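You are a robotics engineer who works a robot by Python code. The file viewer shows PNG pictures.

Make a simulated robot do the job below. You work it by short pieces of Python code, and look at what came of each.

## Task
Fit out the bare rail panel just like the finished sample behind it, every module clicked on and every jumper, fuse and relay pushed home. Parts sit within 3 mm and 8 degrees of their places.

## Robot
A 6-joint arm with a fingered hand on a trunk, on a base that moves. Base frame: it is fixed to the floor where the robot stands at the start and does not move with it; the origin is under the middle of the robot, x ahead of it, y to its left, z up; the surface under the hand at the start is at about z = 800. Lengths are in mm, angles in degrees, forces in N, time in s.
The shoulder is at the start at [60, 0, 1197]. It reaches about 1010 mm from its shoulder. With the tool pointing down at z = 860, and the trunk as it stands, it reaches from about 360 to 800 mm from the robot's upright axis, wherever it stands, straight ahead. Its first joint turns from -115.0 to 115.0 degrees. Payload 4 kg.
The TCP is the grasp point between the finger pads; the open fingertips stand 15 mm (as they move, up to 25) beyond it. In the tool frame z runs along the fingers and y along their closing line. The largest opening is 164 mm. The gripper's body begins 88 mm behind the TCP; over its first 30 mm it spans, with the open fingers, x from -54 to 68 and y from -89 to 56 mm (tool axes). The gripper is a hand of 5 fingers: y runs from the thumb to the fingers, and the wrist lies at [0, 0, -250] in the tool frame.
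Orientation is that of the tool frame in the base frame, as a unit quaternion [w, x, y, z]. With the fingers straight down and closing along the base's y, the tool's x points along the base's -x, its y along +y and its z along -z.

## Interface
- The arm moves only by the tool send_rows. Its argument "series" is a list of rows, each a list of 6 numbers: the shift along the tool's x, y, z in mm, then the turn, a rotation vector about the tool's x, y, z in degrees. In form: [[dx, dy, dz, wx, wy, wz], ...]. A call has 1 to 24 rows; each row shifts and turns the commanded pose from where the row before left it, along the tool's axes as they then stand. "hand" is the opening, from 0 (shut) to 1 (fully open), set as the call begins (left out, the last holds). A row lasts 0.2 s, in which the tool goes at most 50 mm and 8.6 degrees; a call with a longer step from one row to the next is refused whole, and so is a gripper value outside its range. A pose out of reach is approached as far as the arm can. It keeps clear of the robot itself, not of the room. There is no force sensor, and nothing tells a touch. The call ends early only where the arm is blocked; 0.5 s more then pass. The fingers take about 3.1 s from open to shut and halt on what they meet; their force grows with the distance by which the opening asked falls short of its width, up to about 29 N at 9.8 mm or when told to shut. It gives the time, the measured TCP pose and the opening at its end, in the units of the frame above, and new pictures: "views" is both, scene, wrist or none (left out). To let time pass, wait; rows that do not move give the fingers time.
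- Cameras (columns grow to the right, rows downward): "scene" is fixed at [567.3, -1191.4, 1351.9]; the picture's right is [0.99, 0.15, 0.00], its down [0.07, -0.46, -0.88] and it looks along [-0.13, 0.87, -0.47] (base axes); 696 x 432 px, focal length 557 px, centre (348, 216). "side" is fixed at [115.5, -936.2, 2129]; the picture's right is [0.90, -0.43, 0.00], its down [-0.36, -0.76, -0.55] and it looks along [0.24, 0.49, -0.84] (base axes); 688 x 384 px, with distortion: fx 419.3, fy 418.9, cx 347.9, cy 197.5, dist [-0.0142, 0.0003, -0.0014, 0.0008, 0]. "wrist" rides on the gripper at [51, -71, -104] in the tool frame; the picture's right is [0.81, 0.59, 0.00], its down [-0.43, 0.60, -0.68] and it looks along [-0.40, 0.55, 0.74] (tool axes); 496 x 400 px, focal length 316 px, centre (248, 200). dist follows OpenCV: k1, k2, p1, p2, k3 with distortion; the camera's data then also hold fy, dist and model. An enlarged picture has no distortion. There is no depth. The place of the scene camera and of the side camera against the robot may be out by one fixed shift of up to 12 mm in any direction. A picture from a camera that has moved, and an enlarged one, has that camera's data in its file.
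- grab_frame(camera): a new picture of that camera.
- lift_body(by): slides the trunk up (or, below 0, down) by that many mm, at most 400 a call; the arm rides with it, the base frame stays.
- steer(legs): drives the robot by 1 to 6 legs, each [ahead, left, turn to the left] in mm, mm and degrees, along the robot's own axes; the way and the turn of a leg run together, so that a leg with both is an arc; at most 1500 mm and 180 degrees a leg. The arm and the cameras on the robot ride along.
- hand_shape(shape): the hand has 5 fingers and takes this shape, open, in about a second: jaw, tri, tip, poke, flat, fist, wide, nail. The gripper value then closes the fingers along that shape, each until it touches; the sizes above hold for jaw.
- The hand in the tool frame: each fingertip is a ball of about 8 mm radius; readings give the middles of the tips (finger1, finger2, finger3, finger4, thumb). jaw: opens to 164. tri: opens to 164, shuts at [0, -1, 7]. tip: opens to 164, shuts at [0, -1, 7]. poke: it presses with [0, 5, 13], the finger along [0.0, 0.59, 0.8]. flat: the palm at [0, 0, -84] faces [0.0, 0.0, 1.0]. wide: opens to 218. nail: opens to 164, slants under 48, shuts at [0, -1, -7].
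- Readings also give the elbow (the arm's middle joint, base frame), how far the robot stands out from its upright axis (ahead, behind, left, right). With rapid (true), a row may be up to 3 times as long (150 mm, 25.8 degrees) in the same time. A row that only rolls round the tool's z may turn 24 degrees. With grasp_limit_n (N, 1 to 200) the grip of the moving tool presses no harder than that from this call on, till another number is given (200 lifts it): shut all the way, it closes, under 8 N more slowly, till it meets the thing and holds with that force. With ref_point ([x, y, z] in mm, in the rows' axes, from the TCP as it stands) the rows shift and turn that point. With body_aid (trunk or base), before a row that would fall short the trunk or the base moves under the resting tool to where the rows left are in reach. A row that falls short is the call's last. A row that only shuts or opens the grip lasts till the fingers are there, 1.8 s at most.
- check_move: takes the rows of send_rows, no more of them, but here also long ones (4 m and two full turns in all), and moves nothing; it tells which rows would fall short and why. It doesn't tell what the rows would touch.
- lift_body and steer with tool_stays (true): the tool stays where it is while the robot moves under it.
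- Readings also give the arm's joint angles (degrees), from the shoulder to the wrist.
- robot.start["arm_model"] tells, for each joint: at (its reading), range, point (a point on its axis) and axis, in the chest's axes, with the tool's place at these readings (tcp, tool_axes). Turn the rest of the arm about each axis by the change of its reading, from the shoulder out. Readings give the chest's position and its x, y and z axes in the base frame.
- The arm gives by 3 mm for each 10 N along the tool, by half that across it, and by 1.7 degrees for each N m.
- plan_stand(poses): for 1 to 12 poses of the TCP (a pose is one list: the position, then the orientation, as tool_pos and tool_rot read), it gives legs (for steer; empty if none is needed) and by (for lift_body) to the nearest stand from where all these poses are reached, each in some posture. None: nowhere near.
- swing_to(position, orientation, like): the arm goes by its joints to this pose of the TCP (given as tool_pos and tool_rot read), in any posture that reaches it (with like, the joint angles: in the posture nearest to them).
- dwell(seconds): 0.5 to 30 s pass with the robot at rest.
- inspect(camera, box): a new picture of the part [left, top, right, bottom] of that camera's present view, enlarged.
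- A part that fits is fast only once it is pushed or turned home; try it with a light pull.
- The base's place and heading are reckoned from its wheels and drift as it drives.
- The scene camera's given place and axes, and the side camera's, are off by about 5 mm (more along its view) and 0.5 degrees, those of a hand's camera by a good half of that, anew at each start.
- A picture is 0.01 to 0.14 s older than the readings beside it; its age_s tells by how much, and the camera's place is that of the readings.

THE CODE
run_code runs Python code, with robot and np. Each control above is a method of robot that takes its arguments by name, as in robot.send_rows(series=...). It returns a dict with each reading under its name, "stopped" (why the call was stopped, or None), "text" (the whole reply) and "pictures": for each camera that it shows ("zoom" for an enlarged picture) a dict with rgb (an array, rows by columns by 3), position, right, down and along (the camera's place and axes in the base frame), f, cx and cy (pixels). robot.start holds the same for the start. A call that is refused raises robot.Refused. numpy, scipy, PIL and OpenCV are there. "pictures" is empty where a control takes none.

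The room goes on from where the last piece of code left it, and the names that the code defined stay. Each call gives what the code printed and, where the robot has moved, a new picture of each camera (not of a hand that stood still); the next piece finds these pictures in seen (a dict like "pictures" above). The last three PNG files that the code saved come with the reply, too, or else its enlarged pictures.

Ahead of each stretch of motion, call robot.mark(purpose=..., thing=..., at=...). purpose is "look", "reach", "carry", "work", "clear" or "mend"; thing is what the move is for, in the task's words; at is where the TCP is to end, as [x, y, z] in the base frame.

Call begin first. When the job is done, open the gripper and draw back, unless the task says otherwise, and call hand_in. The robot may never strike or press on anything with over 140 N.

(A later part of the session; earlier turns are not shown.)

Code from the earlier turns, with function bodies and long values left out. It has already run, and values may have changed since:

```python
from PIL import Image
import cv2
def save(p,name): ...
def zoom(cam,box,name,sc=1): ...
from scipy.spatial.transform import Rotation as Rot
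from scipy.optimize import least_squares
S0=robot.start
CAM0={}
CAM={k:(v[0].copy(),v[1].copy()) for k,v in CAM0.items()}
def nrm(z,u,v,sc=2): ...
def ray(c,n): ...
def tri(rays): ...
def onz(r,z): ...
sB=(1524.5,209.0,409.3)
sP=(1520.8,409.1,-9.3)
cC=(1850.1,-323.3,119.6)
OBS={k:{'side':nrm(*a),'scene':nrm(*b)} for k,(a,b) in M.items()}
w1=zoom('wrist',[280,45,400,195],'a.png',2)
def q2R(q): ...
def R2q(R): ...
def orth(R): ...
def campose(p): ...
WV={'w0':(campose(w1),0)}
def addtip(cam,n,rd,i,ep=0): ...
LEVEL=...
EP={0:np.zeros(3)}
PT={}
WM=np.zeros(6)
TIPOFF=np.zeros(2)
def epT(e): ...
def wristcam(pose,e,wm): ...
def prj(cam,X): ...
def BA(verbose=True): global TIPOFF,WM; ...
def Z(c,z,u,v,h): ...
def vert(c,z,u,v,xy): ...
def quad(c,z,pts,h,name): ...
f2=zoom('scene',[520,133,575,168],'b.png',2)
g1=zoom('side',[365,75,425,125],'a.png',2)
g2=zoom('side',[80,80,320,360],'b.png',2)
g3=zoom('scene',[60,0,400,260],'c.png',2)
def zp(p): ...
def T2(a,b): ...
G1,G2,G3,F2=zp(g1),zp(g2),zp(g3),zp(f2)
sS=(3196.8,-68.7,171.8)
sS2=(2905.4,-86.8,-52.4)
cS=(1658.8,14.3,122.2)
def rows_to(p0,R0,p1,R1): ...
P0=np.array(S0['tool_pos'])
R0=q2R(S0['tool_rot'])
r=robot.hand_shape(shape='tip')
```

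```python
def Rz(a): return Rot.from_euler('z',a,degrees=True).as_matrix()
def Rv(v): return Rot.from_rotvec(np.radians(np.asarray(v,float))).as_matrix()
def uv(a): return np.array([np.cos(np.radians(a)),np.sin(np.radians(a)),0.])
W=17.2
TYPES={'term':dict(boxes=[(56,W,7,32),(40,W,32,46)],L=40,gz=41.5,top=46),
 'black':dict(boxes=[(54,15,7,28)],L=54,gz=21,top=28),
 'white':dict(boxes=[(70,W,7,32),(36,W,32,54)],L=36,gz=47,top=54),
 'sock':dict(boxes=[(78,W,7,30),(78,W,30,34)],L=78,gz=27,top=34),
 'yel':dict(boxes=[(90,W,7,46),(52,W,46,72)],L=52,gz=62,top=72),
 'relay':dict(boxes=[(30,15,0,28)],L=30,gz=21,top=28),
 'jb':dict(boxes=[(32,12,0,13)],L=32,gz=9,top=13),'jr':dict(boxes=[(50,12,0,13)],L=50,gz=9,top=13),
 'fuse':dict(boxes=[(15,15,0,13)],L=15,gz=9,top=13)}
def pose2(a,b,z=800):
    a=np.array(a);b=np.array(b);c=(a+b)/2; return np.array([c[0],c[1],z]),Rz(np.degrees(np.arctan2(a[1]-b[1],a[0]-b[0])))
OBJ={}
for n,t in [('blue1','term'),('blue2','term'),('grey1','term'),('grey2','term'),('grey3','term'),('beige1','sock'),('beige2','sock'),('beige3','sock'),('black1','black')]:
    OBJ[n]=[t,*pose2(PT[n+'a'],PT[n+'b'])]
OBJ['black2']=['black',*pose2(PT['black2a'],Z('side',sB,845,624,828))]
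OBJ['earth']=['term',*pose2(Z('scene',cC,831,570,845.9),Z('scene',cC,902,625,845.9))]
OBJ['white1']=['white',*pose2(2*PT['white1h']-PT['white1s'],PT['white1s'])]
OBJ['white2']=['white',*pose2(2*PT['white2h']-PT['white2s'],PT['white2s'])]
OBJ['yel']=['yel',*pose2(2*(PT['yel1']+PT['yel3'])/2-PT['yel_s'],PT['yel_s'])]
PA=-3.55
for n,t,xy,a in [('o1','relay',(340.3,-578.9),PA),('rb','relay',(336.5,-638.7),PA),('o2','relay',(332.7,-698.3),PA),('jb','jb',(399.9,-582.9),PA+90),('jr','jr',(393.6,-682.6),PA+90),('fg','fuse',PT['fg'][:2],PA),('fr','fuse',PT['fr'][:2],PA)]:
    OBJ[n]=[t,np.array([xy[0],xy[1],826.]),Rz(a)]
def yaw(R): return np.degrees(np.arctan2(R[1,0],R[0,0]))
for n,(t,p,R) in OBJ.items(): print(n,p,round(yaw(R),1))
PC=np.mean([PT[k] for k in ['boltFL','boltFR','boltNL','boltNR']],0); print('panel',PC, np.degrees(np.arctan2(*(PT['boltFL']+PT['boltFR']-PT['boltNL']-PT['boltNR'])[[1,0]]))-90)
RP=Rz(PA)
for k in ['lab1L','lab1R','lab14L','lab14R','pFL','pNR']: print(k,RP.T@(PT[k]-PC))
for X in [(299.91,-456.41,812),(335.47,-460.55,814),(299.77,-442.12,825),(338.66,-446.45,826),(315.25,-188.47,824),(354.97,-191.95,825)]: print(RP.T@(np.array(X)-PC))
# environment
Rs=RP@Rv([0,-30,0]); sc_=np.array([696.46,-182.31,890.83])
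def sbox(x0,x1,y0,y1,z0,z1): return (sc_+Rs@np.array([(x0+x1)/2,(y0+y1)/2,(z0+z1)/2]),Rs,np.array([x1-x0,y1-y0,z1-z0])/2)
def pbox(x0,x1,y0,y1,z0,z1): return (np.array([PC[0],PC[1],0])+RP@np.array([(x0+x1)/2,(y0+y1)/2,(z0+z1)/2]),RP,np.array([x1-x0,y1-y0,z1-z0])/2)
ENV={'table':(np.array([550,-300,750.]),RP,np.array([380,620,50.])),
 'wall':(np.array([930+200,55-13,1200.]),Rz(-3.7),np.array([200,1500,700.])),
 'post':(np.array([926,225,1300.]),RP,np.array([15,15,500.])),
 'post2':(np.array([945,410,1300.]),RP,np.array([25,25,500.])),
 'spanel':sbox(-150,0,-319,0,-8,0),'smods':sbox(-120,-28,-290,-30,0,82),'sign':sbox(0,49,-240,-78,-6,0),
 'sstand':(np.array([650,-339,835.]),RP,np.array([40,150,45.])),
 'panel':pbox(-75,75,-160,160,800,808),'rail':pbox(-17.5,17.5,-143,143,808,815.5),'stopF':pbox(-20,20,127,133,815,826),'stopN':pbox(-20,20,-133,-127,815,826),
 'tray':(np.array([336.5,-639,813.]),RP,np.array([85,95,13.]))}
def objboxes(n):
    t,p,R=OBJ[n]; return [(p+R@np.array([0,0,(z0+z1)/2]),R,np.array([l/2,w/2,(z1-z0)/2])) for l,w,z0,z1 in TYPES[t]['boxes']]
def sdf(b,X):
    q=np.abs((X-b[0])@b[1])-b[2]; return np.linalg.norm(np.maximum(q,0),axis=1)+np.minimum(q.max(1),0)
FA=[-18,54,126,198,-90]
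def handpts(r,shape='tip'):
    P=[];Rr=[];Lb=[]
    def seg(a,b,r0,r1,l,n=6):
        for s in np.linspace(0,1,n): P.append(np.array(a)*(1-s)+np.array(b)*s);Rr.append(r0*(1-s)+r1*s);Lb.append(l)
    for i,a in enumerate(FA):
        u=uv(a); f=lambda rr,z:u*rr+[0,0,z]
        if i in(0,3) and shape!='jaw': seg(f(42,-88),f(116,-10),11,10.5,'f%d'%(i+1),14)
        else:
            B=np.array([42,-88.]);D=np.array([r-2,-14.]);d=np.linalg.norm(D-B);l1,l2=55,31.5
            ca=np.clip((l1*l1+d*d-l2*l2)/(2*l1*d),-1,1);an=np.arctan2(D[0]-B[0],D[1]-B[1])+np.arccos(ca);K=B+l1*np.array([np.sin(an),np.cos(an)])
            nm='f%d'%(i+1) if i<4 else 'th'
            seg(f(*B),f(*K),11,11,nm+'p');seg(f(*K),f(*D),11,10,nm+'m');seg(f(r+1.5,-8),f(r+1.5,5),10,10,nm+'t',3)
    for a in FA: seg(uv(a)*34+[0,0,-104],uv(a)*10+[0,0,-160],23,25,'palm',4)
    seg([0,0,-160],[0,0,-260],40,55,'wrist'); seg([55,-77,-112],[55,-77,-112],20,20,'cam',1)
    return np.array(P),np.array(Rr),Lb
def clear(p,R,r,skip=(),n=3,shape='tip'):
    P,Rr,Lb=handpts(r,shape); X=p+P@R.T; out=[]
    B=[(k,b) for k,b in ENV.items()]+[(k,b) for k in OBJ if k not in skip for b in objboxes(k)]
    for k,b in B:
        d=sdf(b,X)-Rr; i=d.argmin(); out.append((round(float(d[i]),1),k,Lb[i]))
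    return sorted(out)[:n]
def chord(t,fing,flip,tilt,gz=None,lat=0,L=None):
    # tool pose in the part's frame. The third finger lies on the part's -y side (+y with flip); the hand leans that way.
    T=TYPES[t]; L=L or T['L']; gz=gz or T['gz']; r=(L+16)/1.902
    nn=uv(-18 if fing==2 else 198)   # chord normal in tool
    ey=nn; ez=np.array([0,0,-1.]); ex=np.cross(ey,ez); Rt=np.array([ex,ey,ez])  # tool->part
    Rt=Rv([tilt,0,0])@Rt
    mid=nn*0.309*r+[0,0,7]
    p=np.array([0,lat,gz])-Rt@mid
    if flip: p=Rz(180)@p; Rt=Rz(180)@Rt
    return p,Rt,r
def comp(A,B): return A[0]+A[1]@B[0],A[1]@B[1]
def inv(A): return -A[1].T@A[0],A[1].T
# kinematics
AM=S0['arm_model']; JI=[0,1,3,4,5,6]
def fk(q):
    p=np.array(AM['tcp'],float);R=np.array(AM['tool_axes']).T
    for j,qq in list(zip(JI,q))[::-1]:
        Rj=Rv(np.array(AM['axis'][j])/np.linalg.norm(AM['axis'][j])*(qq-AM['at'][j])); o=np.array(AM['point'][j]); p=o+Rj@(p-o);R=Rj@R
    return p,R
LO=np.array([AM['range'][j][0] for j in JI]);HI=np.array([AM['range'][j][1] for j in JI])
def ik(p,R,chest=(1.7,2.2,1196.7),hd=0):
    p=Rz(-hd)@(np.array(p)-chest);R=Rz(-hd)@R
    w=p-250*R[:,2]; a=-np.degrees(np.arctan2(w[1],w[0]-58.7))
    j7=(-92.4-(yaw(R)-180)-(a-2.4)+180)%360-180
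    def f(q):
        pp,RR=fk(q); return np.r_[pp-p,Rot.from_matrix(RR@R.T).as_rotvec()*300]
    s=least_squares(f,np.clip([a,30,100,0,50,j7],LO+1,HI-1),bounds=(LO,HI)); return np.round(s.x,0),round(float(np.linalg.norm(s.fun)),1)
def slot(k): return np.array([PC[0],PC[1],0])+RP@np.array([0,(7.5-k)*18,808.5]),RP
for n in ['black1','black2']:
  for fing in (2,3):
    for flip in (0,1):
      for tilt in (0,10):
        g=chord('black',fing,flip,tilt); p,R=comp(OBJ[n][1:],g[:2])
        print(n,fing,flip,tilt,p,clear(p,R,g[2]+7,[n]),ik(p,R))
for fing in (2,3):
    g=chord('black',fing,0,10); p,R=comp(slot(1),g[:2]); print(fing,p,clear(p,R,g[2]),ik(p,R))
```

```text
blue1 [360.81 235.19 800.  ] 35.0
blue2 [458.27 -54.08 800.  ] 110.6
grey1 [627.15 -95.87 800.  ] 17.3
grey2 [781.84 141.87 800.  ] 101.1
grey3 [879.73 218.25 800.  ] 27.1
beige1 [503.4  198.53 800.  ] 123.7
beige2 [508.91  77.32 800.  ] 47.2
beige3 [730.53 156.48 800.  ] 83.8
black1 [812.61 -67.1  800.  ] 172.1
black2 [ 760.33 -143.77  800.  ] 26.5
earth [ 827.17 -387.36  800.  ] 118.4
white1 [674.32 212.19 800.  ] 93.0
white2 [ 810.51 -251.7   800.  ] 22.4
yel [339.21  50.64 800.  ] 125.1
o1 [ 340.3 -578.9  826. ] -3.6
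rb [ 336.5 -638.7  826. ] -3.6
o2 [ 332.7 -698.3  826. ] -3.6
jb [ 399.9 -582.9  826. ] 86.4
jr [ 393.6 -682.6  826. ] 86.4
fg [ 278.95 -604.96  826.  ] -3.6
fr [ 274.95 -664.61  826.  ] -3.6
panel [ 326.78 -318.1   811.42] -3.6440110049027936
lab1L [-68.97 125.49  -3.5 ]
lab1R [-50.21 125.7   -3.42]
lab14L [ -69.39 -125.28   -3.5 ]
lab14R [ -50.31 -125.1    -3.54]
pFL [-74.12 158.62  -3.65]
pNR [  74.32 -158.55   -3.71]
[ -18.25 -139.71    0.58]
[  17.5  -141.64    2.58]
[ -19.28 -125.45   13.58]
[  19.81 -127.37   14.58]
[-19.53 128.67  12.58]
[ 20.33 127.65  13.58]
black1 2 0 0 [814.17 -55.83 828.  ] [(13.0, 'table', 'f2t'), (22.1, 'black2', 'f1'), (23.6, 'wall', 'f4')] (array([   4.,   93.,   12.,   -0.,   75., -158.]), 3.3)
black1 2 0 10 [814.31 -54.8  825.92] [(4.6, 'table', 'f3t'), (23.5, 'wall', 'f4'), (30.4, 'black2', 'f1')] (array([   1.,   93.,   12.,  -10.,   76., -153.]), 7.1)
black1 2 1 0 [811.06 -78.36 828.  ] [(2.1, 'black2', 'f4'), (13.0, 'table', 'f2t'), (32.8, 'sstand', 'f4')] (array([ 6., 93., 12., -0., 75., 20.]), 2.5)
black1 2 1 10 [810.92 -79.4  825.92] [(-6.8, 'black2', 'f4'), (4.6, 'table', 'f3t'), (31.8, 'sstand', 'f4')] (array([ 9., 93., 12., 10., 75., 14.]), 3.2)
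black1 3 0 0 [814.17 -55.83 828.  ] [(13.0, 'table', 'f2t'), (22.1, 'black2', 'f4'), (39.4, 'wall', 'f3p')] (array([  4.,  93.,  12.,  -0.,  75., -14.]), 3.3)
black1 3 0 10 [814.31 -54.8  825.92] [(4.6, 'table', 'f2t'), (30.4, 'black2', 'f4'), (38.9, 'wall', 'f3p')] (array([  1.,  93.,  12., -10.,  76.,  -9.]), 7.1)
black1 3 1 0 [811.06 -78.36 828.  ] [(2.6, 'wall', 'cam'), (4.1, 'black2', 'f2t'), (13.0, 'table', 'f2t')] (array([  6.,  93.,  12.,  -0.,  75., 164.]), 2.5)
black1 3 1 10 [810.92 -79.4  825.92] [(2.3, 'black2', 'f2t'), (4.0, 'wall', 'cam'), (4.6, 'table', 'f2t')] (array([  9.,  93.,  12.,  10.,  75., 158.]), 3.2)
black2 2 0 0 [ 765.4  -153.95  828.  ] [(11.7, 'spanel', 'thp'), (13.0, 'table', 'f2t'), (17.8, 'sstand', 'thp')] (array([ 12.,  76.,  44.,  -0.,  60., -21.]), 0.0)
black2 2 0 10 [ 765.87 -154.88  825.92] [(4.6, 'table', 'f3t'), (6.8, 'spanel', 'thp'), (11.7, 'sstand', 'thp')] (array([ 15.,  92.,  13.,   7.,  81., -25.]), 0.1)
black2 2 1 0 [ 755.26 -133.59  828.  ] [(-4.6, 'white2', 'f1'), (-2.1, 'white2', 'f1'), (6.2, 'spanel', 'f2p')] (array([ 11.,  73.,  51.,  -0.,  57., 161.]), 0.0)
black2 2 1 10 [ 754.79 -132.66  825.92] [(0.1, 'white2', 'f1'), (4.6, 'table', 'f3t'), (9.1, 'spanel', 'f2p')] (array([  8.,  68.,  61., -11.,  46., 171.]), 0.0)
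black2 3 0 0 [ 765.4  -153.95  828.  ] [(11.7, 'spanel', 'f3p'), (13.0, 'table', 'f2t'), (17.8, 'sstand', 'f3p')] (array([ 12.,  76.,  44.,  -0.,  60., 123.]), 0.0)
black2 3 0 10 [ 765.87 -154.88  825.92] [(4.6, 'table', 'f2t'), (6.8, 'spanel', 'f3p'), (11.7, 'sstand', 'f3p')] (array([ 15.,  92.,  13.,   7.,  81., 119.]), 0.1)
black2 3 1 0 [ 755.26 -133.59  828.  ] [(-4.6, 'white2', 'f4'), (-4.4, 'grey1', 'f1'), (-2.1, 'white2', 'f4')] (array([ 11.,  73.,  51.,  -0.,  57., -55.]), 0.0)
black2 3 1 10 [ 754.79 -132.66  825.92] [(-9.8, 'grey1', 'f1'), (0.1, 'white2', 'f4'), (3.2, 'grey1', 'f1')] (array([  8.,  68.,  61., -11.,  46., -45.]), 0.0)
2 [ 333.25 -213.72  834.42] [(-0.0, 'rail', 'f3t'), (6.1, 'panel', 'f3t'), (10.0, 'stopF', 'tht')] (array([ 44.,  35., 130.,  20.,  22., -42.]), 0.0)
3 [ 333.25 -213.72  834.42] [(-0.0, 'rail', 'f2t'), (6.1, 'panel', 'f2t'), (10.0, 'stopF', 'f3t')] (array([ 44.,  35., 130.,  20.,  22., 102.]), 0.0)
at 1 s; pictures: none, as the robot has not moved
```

```python
from scipy.ndimage import map_coordinates, gaussian_filter
from scipy.spatial.transform import Slerp
PA=-3.62; RP=Rz(PA)
RD=r if 'tool_pos' in r else None
RD=robot.start; EPN=0
def toW(p,R):
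    Re,te=epT(EP[EPN]); return Re@p+te,Re@R
def toB(p,R):
    Re,te=epT(EP[EPN]); return Re.T@(p-te),Re.T@R
def tool(rd=None):
    rd=rd or RD; return toW(np.array(rd['tool_pos'],float),q2R(rd['tool_rot']))
def ang(Ra,Rb): return np.degrees(Rot.from_matrix(Ra.T@Rb).magnitude())
def plan(way,v=42,w=8.0,rad=45,start=None,vend=None):
    # rounded polyline through the waypoints, eased at both ends
    P=[start or tool()]+list(way); n=len(P)
    L=np.array([max(np.linalg.norm(P[i+1][0]-P[i][0]),ang(P[i][1],P[i+1][1])*v/w,1e-3) for i in range(n-1)]); S=np.r_[0,np.cumsum(L)]
    sl=Slerp(S,Rot.from_matrix([p[1] for p in P])); PP=np.array([p[0] for p in P])
    s=np.linspace(0,S[-1],max(int(S[-1]),20)); h=np.minimum(rad,np.minimum(s,S[-1]-s))
    ss=np.clip(s[:,None]+h[:,None]*np.linspace(-1,1,15)[None],0,S[-1])
    X=np.stack([np.interp(ss,S,PP[:,k]).mean(1) for k in range(3)],1)
    Q=[sl(a).mean() for a in ss]
    d=np.r_[0,np.cumsum(np.maximum(np.linalg.norm(np.diff(X,axis=0),axis=1),[np.degrees((Q[i].inv()*Q[i+1]).magnitude())*v/w for i in range(len(s)-1)])+1e-9)]
    for N in range(1,200):
        wt=np.minimum(1,np.minimum((np.arange(N)+1)/2.5,(N-np.arange(N))/3.0)) if N>1 else np.array([1.])
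        if wt.sum()*v>=d[-1]: break
    t=np.cumsum(wt)/wt.sum()*d[-1]; sq=Slerp(d,Rot.concatenate(Q))
    return [P[0]]+[(np.array([np.interp(a,d,X[:,k]) for k in range(3)]),sq(min(a,d[-1])).as_matrix()) for a in t]
def torows(Ps): return [[float(x) for x in rows_to(*Ps[i],*Ps[i+1])] for i in range(len(Ps)-1)]
def pathclear(Ps,r,skip=(),held=None):
    best={}
    for i in range(len(Ps)-1):
        for a in (0.5,1):
            p=Ps[i][0]*(1-a)+Ps[i+1][0]*a; R=Ps[i][1]@Rv(a*np.degrees(Rot.from_matrix(Ps[i][1].T@Ps[i+1][1]).as_rotvec()))
            for d,k,l in clear(p,R,r,skip,4):
                if k not in best or d<best[k][0]: best[k]=(d,k,l,i+1)
    return sorted(best.values())[:4]
def status():
    p,R=tool(); print('t',RD['time'],'tool',p,'w',RD['grip_width'],'q',RD['joint angles'],'trunk',RD['chest position'][2],'stopped',RD['stopped'])
    T=np.array(RD['fingertips']); print(' tips r',np.hypot(T[:,0],T[:,1])[[1,2,4]],'z',T[[1,2,4],2])
def send(Ps,opening=None,extra=0,**kw):
    global RD
    rows=torows(Ps)+[[0]*6]*extra
    if opening is not None: kw['hand']=float(np.clip(opening/164,0,1))
    for i in range(0,len(rows),24):
        RD=robot.send_rows(series=rows[i:i+24],**kw)
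        if RD['stopped'] or 'short' in RD['text']: print(RD['text']); break
    p,R=tool(); print(len(rows),'rows; err',p-Ps[-1][0],np.degrees(Rot.from_matrix(R@Ps[-1][1].T).as_rotvec())); status()
def up(P,h): return P[0]+[0,0,h],P[1]
def mark(purpose,thing,P): robot.mark(purpose=purpose,thing=thing,at=[round(float(x),1) for x in toB(*P)[0]])
# ---- edge models
def rect(l,w,z,cx=0,cy=0): 
    c=[(cx-l/2,cy-w/2,z),(cx+l/2,cy-w/2,z),(cx+l/2,cy+w/2,z),(cx-l/2,cy+w/2,z)]; return [(c[i],c[(i+1)%4]) for i in range(4)]
def circ(cx,cy,z,r,n=16):
    c=[(cx+r*np.cos(a),cy+r*np.sin(a),z) for a in np.linspace(0,2*np.pi,n+1)]; return list(zip(c[:-1],c[1:]))
def verts(l,w,z0,z1,cx=0,cy=0): return [((cx+sx*l/2,cy+sy*w/2,z0),(cx+sx*l/2,cy+sy*w/2,z1)) for sx in(-1,1) for sy in(-1,1)]
def stepped(l0,z1,l1,z2,w=W):
    a=(l0-l1)/2
    E=rect(l0,w,7)+verts(l0,w,7,z1)+verts(l1,w,z1,z2)+rect(l1,w,z2)
    for s in(-1,1): E+=rect(a,w,z1,s*(l1+a)/2)
    return E
EDG={'term':stepped(56,32,40,46)+circ(13,0,46.2,3.5)+circ(-13,0,46.2,3.5)+rect(6,6,46),
 'white':stepped(70,32,36,54)+circ(26.5,0,32.2,3.5)+circ(-26.5,0,32.2,3.5)+circ(0,0,54,5.5),
 'yel':stepped(90,46,52,72)+circ(35,0,46.2,3.5)+circ(-35,0,46.2,3.5),
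 'black':rect(54,15,28)+verts(54,15,7,28)+circ(16,0,28.2,3.5)+circ(-16,0,28.2,3.5),
 'sock':rect(78,W,7)+verts(78,W,7,34)+rect(19,W,34,29.5)+rect(19,W,34,-29.5)+[((-20,s*W/2,30),(20,s*W/2,30)) for s in(-1,1)]+circ(30,0,34.2,3.5)+circ(-30,0,34.2,3.5)+rect(3,9,30,8)+rect(3,9,30,-8),
 'relay':rect(30,15,28)+rect(30,15,0)+verts(30,15,0,28),
 'jb':rect(32,12,13)+rect(32,12,0)+verts(32,12,0,13),'jr':rect(50,12,13)+rect(50,12,0)+verts(50,12,0,13),
 'fuse':circ(0,0,13,7.5,24)+circ(0,0,0,7.5,24),
 'panel':rect(19,252,8,-59.7)+[((-69,18*i-126,8),(-50.4,18*i-126,8)) for i in range(1,14)]+[((s*17.5,-127,15.5),(s*17.5,127,15.5)) for s in(-1,1)]+rect(40,6,26,0,130.5)+rect(40,6,26,0,-130.5)+rect(149,318,8)}
SOLID={t:[(np.array([0,0,(z0+z1)/2]),np.array([l/2,w/2,(z1-z0)/2])) for l,w,z0,z1 in T['boxes']] for t,T in TYPES.items()}
SOLID['sock']=[(np.array([0,0,18.5]),np.array([39,W/2,11.5]))]+[(np.array([s*29.5,0,32]),np.array([9.5,W/2,2])) for s in(-1,1)]
SOLID['fuse']=[(np.array([0,0,6.5]),np.array([7.3,3,6.5])),(np.array([0,0,6.5]),np.array([3,7.3,6.5])),(np.array([0,0,6.5]),np.array([5.4,5.4,6.5]))]
SOLID['panel']=[(np.array([0,0,11.7]),np.array([17.5,142,3.8]))]+[(np.array([0,s*130.5,21]),np.array([20,3,5])) for s in(-1,1)]
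PANEL=['panel',np.array([PC[0],PC[1],800.]),RP.copy()]
def getobj(n): return PANEL if n=='panel' else OBJ[n]
def samples(t,step=1.5):
    P=[];D=[]
    for a,b in EDG[t]:
        a=np.array(a,float);b=np.array(b,float);l=np.linalg.norm(b-a);n=max(1,int(l/(step*(2 if t=='panel' else 1))))
        for s in (np.arange(n)+.5)/n: P.append(a+(b-a)*s);D.append((b-a)/l)
    return np.array(P),np.array(D)
def rayhit(o,X,c,R,h):
    oo=(o-c)@R; d=(X-o)@R; d=np.where(np.abs(d)<1e-9,1e-9,d); t1=(-h-oo)/d;t2=(h-oo)/d
    a=np.minimum(t1,t2).max(1);b=np.maximum(t1,t2).min(1); return (a<b)&(a<1)&(b>0)
def handspheres(rd):
    T=np.array(rd['fingertips']); p,R=tool(rd); Ps=[];Rs_=[]
    for i,nm in enumerate(['f1','f2','f3','f4','th']):
        P,Rr,Lb=handpts(min(np.hypot(*T[i,:2]),95)); m=[j for j,l in enumerate(Lb) if l.startswith(nm) or (i==4 and l in('palm','wrist'))]
        Ps.append(P[m]);Rs_.append(Rr[m])
    return p+np.vstack(Ps)@R.T,np.concatenate(Rs_)
def visible(V,X,n):
    o=V['cam'][0]; m=np.ones(len(X),bool)
    for k in list(OBJ)+['panel']:
        t,p,R=getobj(k)
        if k!='panel' and n!='panel' and np.linalg.norm(p-X.mean(0))>220: continue
        for c,h in SOLID[t]: m&=~rayhit(o,X,p+R@c,R,h-0.15 if k==n else h+[.3,.0,.3])
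    for k in ['spanel','smods','sign','sstand']: m&=~rayhit(o,X,*ENV[k])
    C,Rr=V['hand']; d=X-o; l=np.linalg.norm(d,axis=1); d=d/l[:,None]; t=np.clip(d@(C-o).T,0,l[:,None]-4)
    dist=np.linalg.norm(o+d[:,None]*t[:,:,None]-C[None],axis=2); m&=~(dist<Rr[None]+0.5).any(1)
    return m
def pix(V,X,cam=None):
    return prj(cam or V['cam'],X)*V['f']+[V['cx']-.5,V['cy']-.5]
BASEK={'scene':(557,348,216,696,432),'side':(419.3,347.9,197.5,688,384),'wrist':(316.3,248,200,496,400)}
WPOSE=[None,None]
def view(c,X,pad=10,box=None):
    if c=='wrist':
        p,R=tool(); cam=(p+R@np.array([51,-71,-104.]),WREL@R.T)
    else: cam=CAM[c]
    f,cx,cy,w,h=BASEK[c]
    if box is None:
        X=np.asarray(X); c0=cam if c=='wrist' else CAM0[c]; u=prj(cam,X)*f+[cx,cy]; pd=pad*f/np.linalg.norm(X.mean(0)-cam[0])
        box=[max(0,u[:,0].min()-pd),max(0,u[:,1].min()-pd),min(w,u[:,0].max()+pd),min(h,u[:,1].max()+pd)]
    z=robot.inspect(camera=c,box=[int(round(b)) for b in box])['pictures']['zoom']
    V=dict(c=c,rgb=z['rgb'],f=z['f'],cx=z['cx'],cy=z['cy'],hand=handspheres(RD),rd=RD,ep=EPN)
    if c=='wrist': V['pose']=campose(z); V['cam']=wristcam(V['pose'],EP[EPN],WM)
    else: V['cam']=CAM[c]
    g=np.sqrt(z['rgb'].astype(float)/255); V['img']=np.stack([gaussian_filter(g[...,k],0.8) for k in range(3)])
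    return V
WREL=campose(w1)[1]@q2R(S0['tool_rot'])
def corners(n):
    t,p,R=getobj(n); return p+np.array([e[0] for e in EDG[t]])@R.T
def search(V,X,D,kmm):
    u=pix(V,X); t=pix(V,X+D*.5)-u; tl=np.linalg.norm(t,axis=1); t/=tl[:,None]; nn=np.c_[-t[:,1],t[:,0]]
    sc=V['f']/((X-V['cam'][0])@V['cam'][1][2]); k=max(2.5,kmm*np.median(sc)); s=np.arange(-k-1,k+1.01,.5)
    H,Wd=V['rgb'].shape[:2]; ok=(u[:,0]>4)&(u[:,0]<Wd-5)&(u[:,1]>4)&(u[:,1]<H-5)&(tl>.12*sc)
    I=0
    for a in(-1.5,0,1.5):
        q=u[:,None]+nn[:,None]*s[None,:,None]+a*t[:,None]
        I=I+np.stack([map_coordinates(V['img'][c],[q[...,1],q[...,0]],order=1,mode='nearest') for c in range(3)],-1)/3
    G=np.linalg.norm(I[:,2:]-I[:,:-2],axis=-1); s=s[1:-1]; Gw=G*np.exp(-.5*(s/k)**2)[None]
    i=Gw.argmax(1); j=np.clip(i,1,len(s)-2); a=np.arange(len(u)); g0,g1,g2=G[a,j-1],G[a,j],G[a,j+1]
    off=s[j]+.5*np.clip(.5*(g0-g2)/np.minimum(g0-2*g1+g2,-1e-9),-1,1); ok&=(i==j)&(g1>.012)
    return u+nn*off[:,None],nn,sc,ok,np.clip(g1/.05,0,1)**.5
def fit(views,free,fixed=(),camsig=None,ks=(3,2,1.2,.7,.5),show=True,anchor=None):
    # free: name -> prior sigmas (x,y,z,rx,ry,rz in the part's axes); camsig: prior of the wrist camera's own shift and turn
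    names=list(free); P0={n:(getobj(n)[1].copy(),getobj(n)[2].copy()) for n in names}; SM={n:samples(getobj(n)[0]) for n in names+list(fixed)}
    wv=[V for V in views if V['c']=='wrist']; C0=[V['cam'] for V in wv]
    sig=np.concatenate([np.array(free[n],float) for n in names]+([np.array(camsig,float)] if camsig is not None else [])); sig=np.maximum(sig,1e-3); x=np.zeros(len(sig))
    def st(x):
        Pz={n:(getobj(n)[1],getobj(n)[2]) for n in fixed}
        for i,n in enumerate(names):
            p,R=P0[n]; a=np.array([0,0,TYPES[getobj(n)[0]]['gz'] if n!='panel' else 8.]); R2=R@Rv(x[6*i+3:6*i+6]); Pz[n]=(p+R@(x[6*i:6*i+3]+a)-R2@a,R2)
        Cs=C0
        if camsig is not None:
            pv=tool(wv[0]['rd'])[0]; Rc=Rv(x[-3:]); Cs=[(pv+x[-6:-3]+Rc@(o-pv),R@Rc.T) for o,R in C0]
        return Pz,Cs
    for k in ks:
        Mm=[]
        for V in views:
            for n,(P,D) in SM.items():
                if n in V.get('skip',()): continue
                _,p,R=getobj(n); X=p+P@R.T; m=visible(V,X,n)&(((X-V['cam'][0])@V['cam'][1][2])>20)
                if m.sum()<3: continue
                u,nn,sc,ok,w=search(V,X[m],D[m]@R.T,k); Mm.append((V,n,P[m][ok],u[ok],nn[ok],sc[ok],w[ok]))
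        def rs(x):
            Pz,Cs=st(x); cm={id(V):c for V,c in zip(wv,Cs)}
            return [((pix(V,Pz[n][0]+P@Pz[n][1].T,cm.get(id(V)))-u)*nn).sum(1)/sc for V,n,P,u,nn,sc,w in Mm]
        for it in range(3):
            r0=np.concatenate(rs(x)); w=np.concatenate([m[6] for m in Mm])/np.sqrt(1+(r0/(.15+.2*k))**2)/0.8
            J=np.stack([(np.concatenate(rs(x+1e-3*e))-r0)/1e-3 for e in np.eye(len(x))],1)*w[:,None]
            Hh=J.T@J+np.diag(1/sig**2); x=x-np.linalg.solve(Hh,J.T@(r0*w)+x/sig**2)
        Pz,Cs=st(x)
        for n in names: getobj(n)[1],getobj(n)[2]=Pz[n]
        for V,c in zip(wv,Cs): V['cam']=c
    if show:
        print(' resid',[(m[0]['c'],m[1],len(r),round(float(np.median(np.abs(r))),2)) for m,r in zip(Mm,rs(x)) if len(r)])
        for i,n in enumerate(names): print(' ',n,'moved',x[6*i:6*i+6],'->',getobj(n)[1],Rot.from_matrix(getobj(n)[2]).as_euler('xyz',degrees=True))
        if camsig is not None: print('  wrist cam corr',x[-6:])
    return x
def overlay(V,names,sc=1.5):
    im=cv2.resize(V['rgb'],None,fx=sc,fy=sc,interpolation=cv2.INTER_CUBIC)
    for n in names:
        t,p,R=getobj(n); P,D=samples(t); X=p+P@R.T; X=X[visible(V,X,n)&(((X-V['cam'][0])@V['cam'][1][2])>20)]
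        for u in (pix(V,X)+.5)*sc-.5:
            if abs(u).max()<3000: cv2.circle(im,(int(u[0]*16),int(u[1]*16)),14,(255,0,255),-1,cv2.LINE_AA,4)
    return im
def show(views,names,fn='a.png',sc=1.3):
    ims=[overlay(V,names,sc) for V in views]; h=max(i.shape[0] for i in ims)
    Image.fromarray(np.hstack([np.pad(i,((0,h-i.shape[0]),(0,4),(0,0))) for i in ims])).save(fn)
FLAT=[5,5,0,0,0,5]
Vs=[view(c,corners('panel'),5) for c in('scene','side')]
fit(Vs,{'panel':[2,2,.5,0,0,1]},ks=(1.5,1,.7)); show(Vs,['panel'],'a.png')
for n in OBJ:
    Vs=[view(c,corners(n)) for c in('scene','side')]
    fit(Vs,{n:[2,2,.5 if OBJ[n][1][2]>810 else 0,0,0,3 if OBJ[n][0]!='fuse' else 0]},ks=(1.5,1,.7))
    if n=='black2': show(Vs,[n],'b.png',1)
    if n=='white2': show(Vs,[n],'c.png',1)
```

```text
resid [('scene', 'panel', 726, 0.29), ('side', 'panel', 779, 0.27)]
  panel moved [-0.02 -0.77 -0.09  0.    0.    0.07] -> [ 326.71 -318.86  799.91] [ 0.    0.   -3.55]
 resid [('scene', 'blue1', 260, 0.38), ('side', 'blue1', 269, 0.15)]
  blue1 moved [-0.06  0.12 -0.   -0.    0.   -0.91] -> [360.7  235.26 800.  ] [-0.    0.   34.07]
 resid [('scene', 'blue2', 271, 0.16), ('side', 'blue2', 290, 0.22)]
  blue2 moved [-0.11  0.14 -0.    0.    0.    0.04] -> [458.18 -54.23 800.  ] [  0.     0.   110.65]
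 resid [('side', 'grey1', 276, 0.17)]
  grey1 moved [-0.22 -0.09 -0.    0.   -0.   -0.06] -> [626.97 -96.03 800.  ] [ 0.   -0.   17.28]
 resid [('scene', 'grey2', 252, 0.21), ('side', 'grey2', 275, 0.2)]
  grey2 moved [-0.06  0.26 -0.    0.   -0.    0.84] -> [781.59 141.76 800.  ] [  0.    -0.   101.92]
 resid [('scene', 'grey3', 266, 0.3), ('side', 'grey3', 268, 0.2)]
  grey3 moved [-0.01  0.03 -0.   -0.   -0.   -5.06] -> [879.71 218.27 800.  ] [-0.   -0.   22.02]
 resid [('scene', 'beige1', 289, 0.29), ('side', 'beige1', 216, 0.18)]
  beige1 moved [-0.31  0.55 -0.   -0.    0.   -0.12] -> [503.11 197.97 800.  ] [ -0.     0.   123.58]
 resid [('scene', 'beige2', 307, 0.32), ('side', 'beige2', 318, 0.14)]
  beige2 moved [-0.47 -0.06 -0.    0.    0.    0.38] -> [508.64  76.94 800.  ] [ 0.    0.   47.53]
 resid [('scene', 'beige3', 324, 0.11), ('side', 'beige3', 113, 0.18)]
  beige3 moved [-0.31  0.06 -0.   -0.   -0.    0.01] -> [730.43 156.18 800.  ] [-0.   -0.   83.85]
 resid [('scene', 'black1', 134, 0.16), ('side', 'black1', 140, 0.31)]
  black1 moved [-0.09 -0.25  0.   -0.   -0.    0.56] -> [812.74 -66.86 800.  ] [ -0.    -0.   172.71]
 resid [('scene', 'black2', 68, 0.25), ('side', 'black2', 137, 0.28)]
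  black2 moved [-0.18 -0.16 -0.    0.    0.   -0.37] -> [ 760.24 -144.    800.  ] [ 0.    0.   26.12]
 resid [('scene', 'earth', 279, 0.21), ('side', 'earth', 283, 0.18)]
  earth moved [-0.11  0.38 -0.   -0.   -0.    0.33] -> [ 826.89 -387.63  800.  ] [ -0.    -0.   118.68]
 resid [('scene', 'white1', 285, 0.13), ('side', 'white1', 142, 0.13)]
  white1 moved [ 0.23  0.09 -0.    0.   -0.   -0.61] -> [674.22 212.41 800.  ] [ 0.   -0.   92.43]
 resid [('scene', 'white2', 322, 0.3), ('side', 'white2', 275, 0.13)]
  white2 moved [-0.47 -0.03 -0.    0.    0.    0.93] -> [ 810.08 -251.91  800.  ] [ 0.    0.   23.34]
 resid [('scene', 'yel', 349, 0.29), ('side', 'yel', 345, 0.25)]
  yel moved [-0.27  0.43 -0.   -0.    0.   -0.32] -> [339.01  50.17 800.  ] [ -0.     0.   124.79]
 resid [('scene', 'o1', 144, 0.37), ('side', 'o1', 143, 0.18)]
  o1 moved [-0.1  -0.25 -0.23  0.   -0.   -0.13] -> [ 340.19 -579.15  825.77] [ 0.   -0.   -3.68]
 resid [('scene', 'rb', 144, 0.33), ('side', 'rb', 143, 0.15)]
  rb moved [-0.04 -0.07 -0.29  0.   -0.    0.18] -> [ 336.46 -638.77  825.71] [ 0.   -0.   -3.37]
 resid [('scene', 'o2', 144, 0.37), ('side', 'o2', 144, 0.16)]
  o2 moved [-0.16 -0.34 -0.07  0.   -0.   -0.28] -> [ 332.52 -698.62  825.93] [ 0.   -0.   -3.83]
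 resid [('scene', 'jb', 111, 0.22), ('side', 'jb', 112, 0.3)]
  jb moved [ 0.17  0.14 -0.02  0.   -0.   -0.03] -> [ 399.77 -582.72  825.98] [ 0.   -0.   86.42]
 resid [('scene', 'jr', 147, 0.22), ('side', 'jr', 148, 0.22)]
  jr moved [ 0.13  0.03  0.44 -0.    0.    0.07] -> [ 393.58 -682.47  826.44] [-0.    0.   86.52]
 resid [('scene', 'fg', 35, 0.16), ('side', 'fg', 35, 0.15)]
  fg moved [-0.31 -0.27 -0.11  0.   -0.    0.  ] -> [ 278.62 -605.21  825.89] [ 0.   -0.   -3.55]
 resid [('scene', 'fr', 35, 0.17), ('side', 'fr', 35, 0.13)]
  fr moved [-0.09 -0.34 -0.05 -0.   -0.    0.  ] -> [ 274.84 -664.95  825.95] [-0.   -0.   -3.55]
at 1 s; pictures: a.png, b.png, c.png
```

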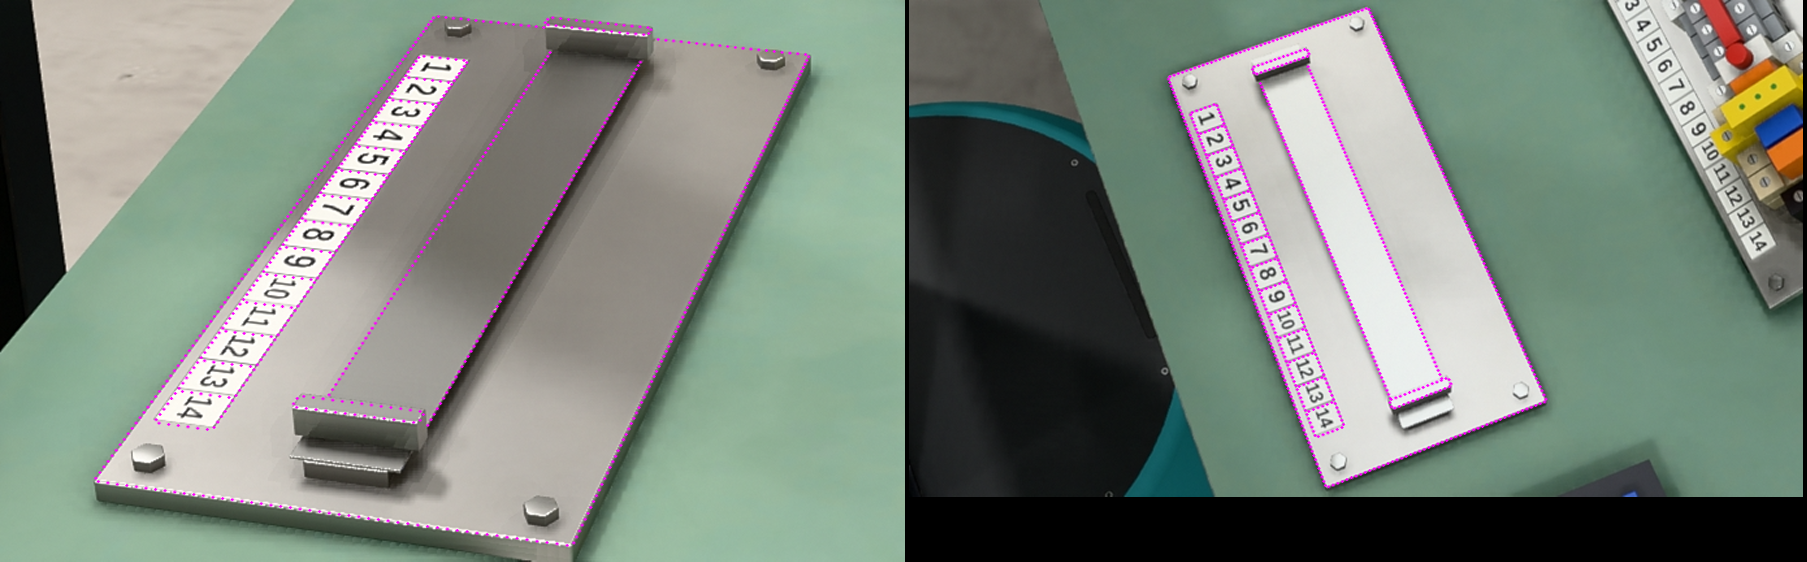

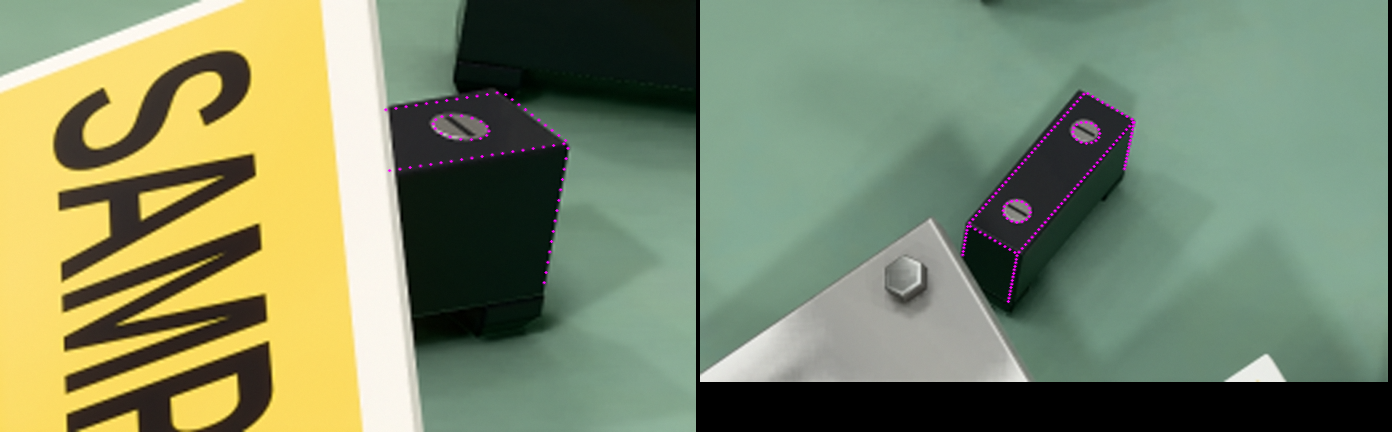

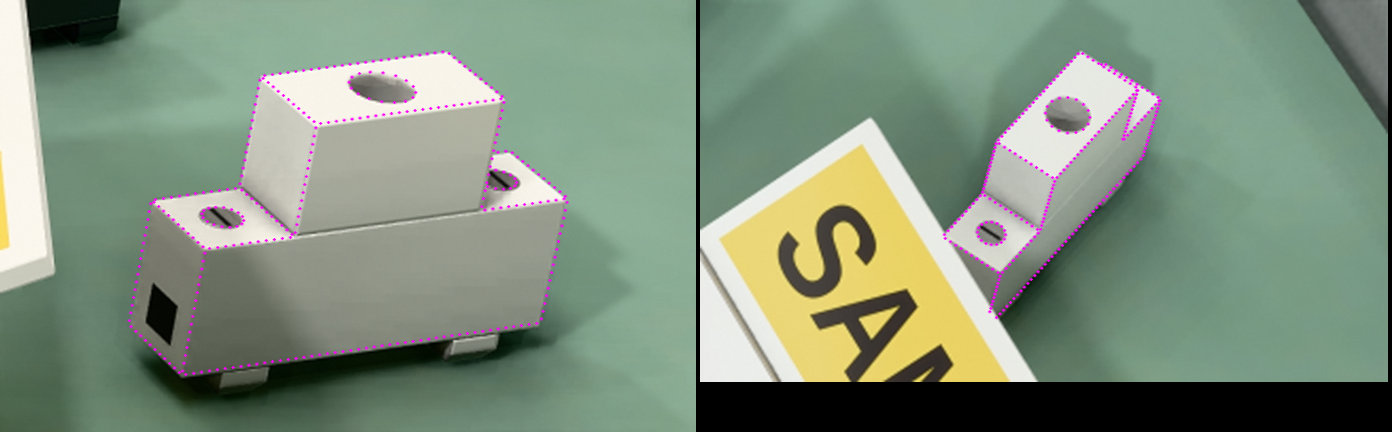

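```python
def slot(k,dy=0): return PANEL[1]+PANEL[2]@np.array([0,(7.5-k)*18+dy,8.5]),PANEL[2].copy()
g=chord('black',2,0,0); G=comp(OBJ['black2'][1:],g[:2])
Ps=plan([up(G,150),up(G,38)],rad=70)
print(len(Ps),pathclear(Ps,44,['black2']),pathclear(Ps[:13],70,['black2']))
print(pathclear(plan([G],start=up(G,38)),44,['black2']))
print(robot.check_move(series=torows(Ps)[:24])['text'])
```

```text
15 [(-1.2, 'sign', 'f4', 13), (12.7, 'spanel', 'thp', 14), (24.4, 'sstand', 'thm', 14), (42.3, 'white2', 'f4', 14)] [(0.9, 'sign', 'f4', 12), (11.8, 'spanel', 'tht', 12), (25.5, 'sstand', 'tht', 12), (47.2, 'smods', 'tht', 12)]
[(8.5, 'spanel', 'thp', 1), (13.0, 'table', 'f3t', 1), (17.8, 'sstand', 'thp', 1), (20.5, 'white2', 'f4', 1)]
every row is in reach
fingertips at the last pose, as now bent (base frame): [[713.0, -51.0, 876.0], [830.0, -93.0, 860.0], [845.0, -198.0, 860.0], [745.0, -270.0, 876.0], [676.0, -168.0, 860.0]]
at 1 s; pictures: scene, wrist, side
```

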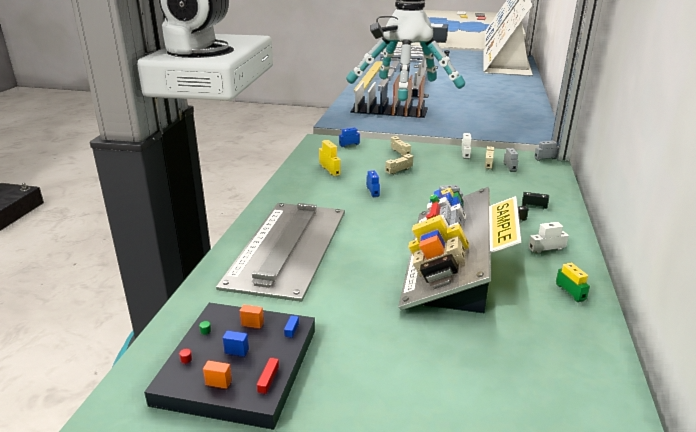

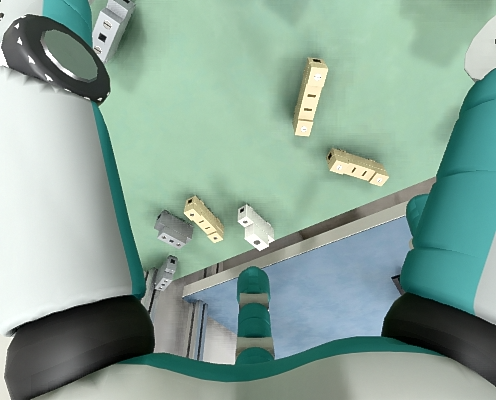

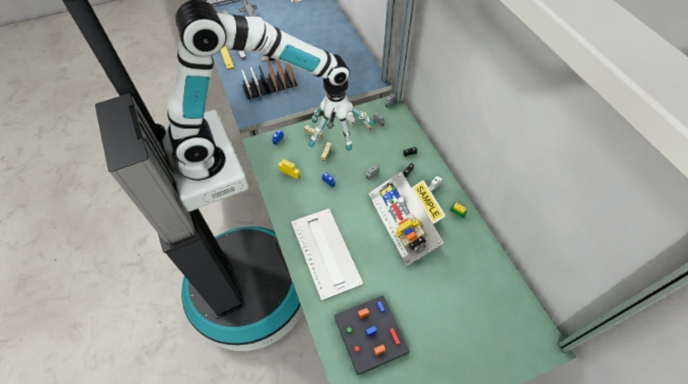

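```python
def off(P,d): return P[0]+np.array(d,float),P[1]
Ps=plan([off(G,[14,55,125]),off(G,[4,8,40])],rad=60)
c1=pathclear(Ps,44,['black2']); c2=pathclear(Ps[:12],70,['black2']); print(len(Ps),c1,c2)
assert c1[0][0]>10 and c2[0][0]>10
mark('reach','black end clamp module',G)
send(Ps,opening=72)
Vs=[view(c,corners('black2'),25) for c in('wrist','scene','side')]
show(Vs,['black2'],'a.png',1)
```

```text
15 [(12.8, 'sign', 'f4', 13), (21.4, 'spanel', 'thp', 14), (33.3, 'sstand', 'thm', 14), (37.8, 'white2', 'f4', 14)] [(46.9, 'sign', 'f4', 11), (66.5, 'spanel', 'tht', 11), (69.0, 'wall', 'f3p', 11), (78.9, 'sstand', 'f4', 11)]
14 rows; err [-0.25 -3.49  2.  ] [ 0.25 -0.06  0.07]
t 4.3 tool [ 769.  -149.7  870. ] w 70.6 q [12.0, 71.0, 0.0, 46.7, 0.3, 62.2, -20.2] trunk 1196.7 stopped None
 tips r [43.61 44.14 44.1 ] z [7.2 7.1 6.2]
at 4 s; pictures: scene, wrist, side, a.png
```

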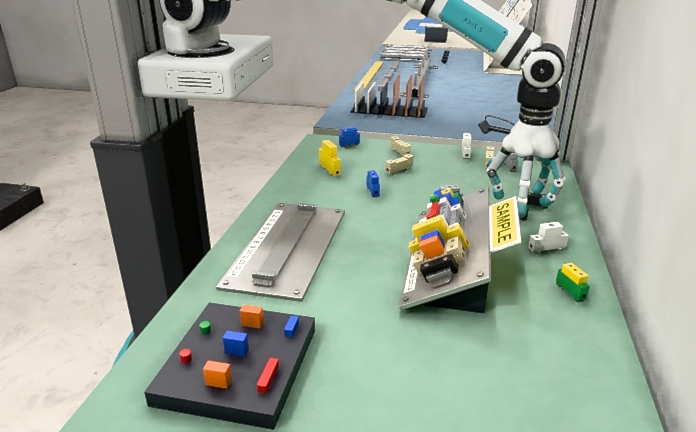

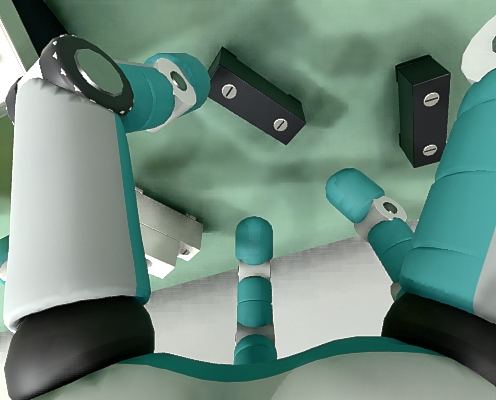

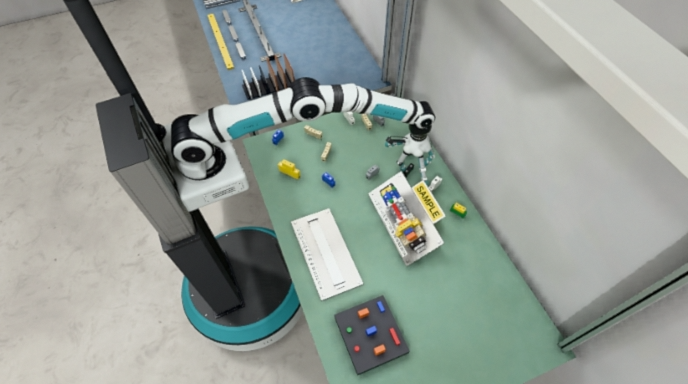

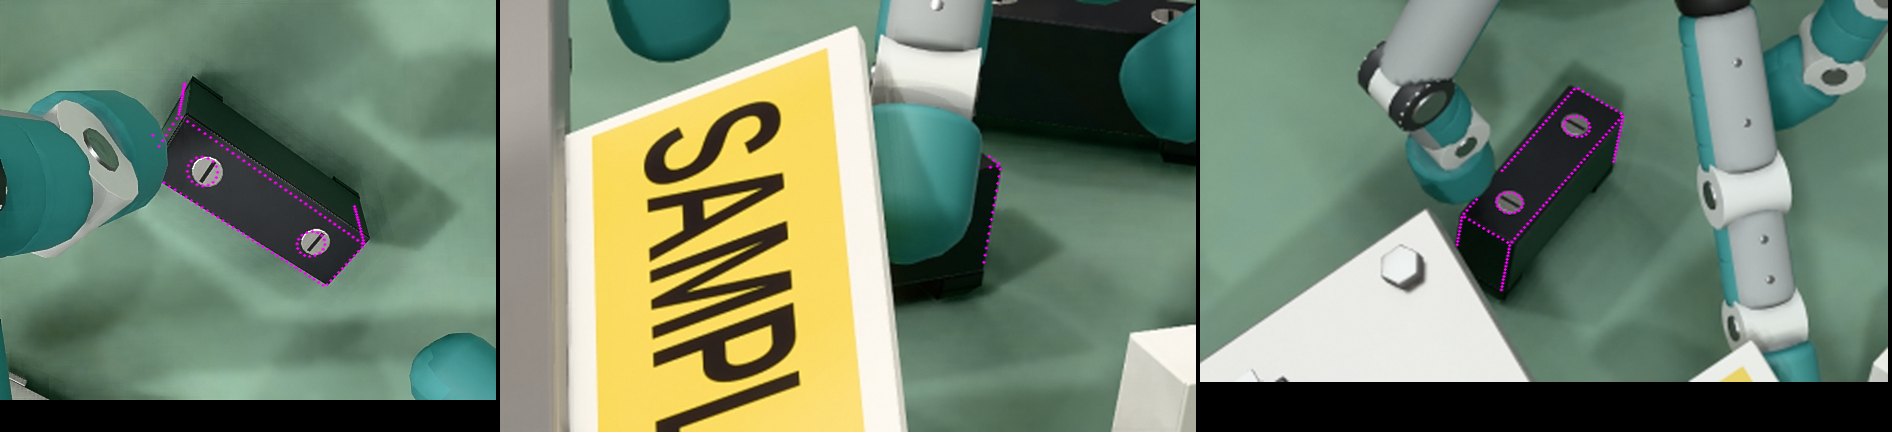

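```python
def refine_circle(V,X,r=3.5,ks=(2.5,1.5,.8,.5)):
    X=np.array(X,float); a=np.linspace(0,2*np.pi,40,endpoint=False); C=np.c_[np.cos(a),np.sin(a),0*a]; D=np.c_[-np.sin(a),np.cos(a),0*a]
    for k in ks:
        u,nn,sc,ok,w=search(V,X+r*C,D,k)
        if ok.sum()<20: return None,None
        s=least_squares(lambda x:(((pix(V,X+[x[0],x[1],0]+(r+x[2])*C)-u)*nn).sum(1)/sc)[ok],np.zeros(3),loss='cauchy',f_scale=.15)
        X=X+[s.x[0],s.x[1],0]; r+=np.clip(s.x[2],-.3,.3)
    return prj(V['cam'],X),(round(r,2),round(float(np.median(abs(s.fun))),2))
def addwrist(key,pts):
    for k,r in pts:
        V=view('wrist',[PT[k]],14); WV[key]=(V['pose'],EPN); n,q=refine_circle(V,PT[k],r)
        print(k,q, None if n is None else (n-prj(V['cam'],PT[k]))*np.linalg.norm(PT[k]-V['cam'][0]))
        if n is not None and q[1]<.15 and abs(q[0]-r)<.5: OBS[k][key]=n
OBS['black2b']={'side':nrm(sB,845,624)}; PT['black2b']=Z('side',sB,845,624,828); LEVEL[4].append('black2b')
addwrist('w1',[('black2a',3.5),('black2b',3.5),('black1a',3.5),('black1b',3.5),('white2s',3.5)])
p,R=tool(); T=np.array(RD['fingertips']); X=p+T@R.T
Va=view('scene',X,20);Vb=view('side',X,20);Vc=view('wrist',None,box=[0,0,496,400])
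def tipov(V,sc=2):
    im=cv2.resize(V['rgb'],None,fx=sc,fy=sc,interpolation=cv2.INTER_CUBIC); p,R=tool(V['rd'])
    for t in np.array(V['rd']['fingertips']):
        u_=np.array([t[0],t[1],0]);u_/=np.linalg.norm(u_); X=p+R@(t+u_*TIPOFF[0]+[0,0,TIPOFF[1]]); u=(pix(V,X)+.5)*sc-.5; rr=10*V['f']*sc/np.linalg.norm(X-V['cam'][0])
        cv2.circle(im,(int(u[0]*16),int(u[1]*16)),int(rr*16),(255,0,255),1,cv2.LINE_AA,4)
    return im
for V,fn in((Va,'a.png'),(Vb,'b.png'),(Vc,'c.png')): Image.fromarray(tipov(V,1.5)).save(fn)
```

```text
black2a (np.float64(3.53), 0.01) [ 0.79 -0.37]
black2b (np.float64(3.52), 0.01) [1.04 0.17]
black1a (np.float64(3.54), 0.02) [0.26 0.3 ]
black1b (np.float64(3.54), 0.02) [ 0.19 -0.06]
white2s None None
at 4 s; pictures: a.png, b.png, c.png
```

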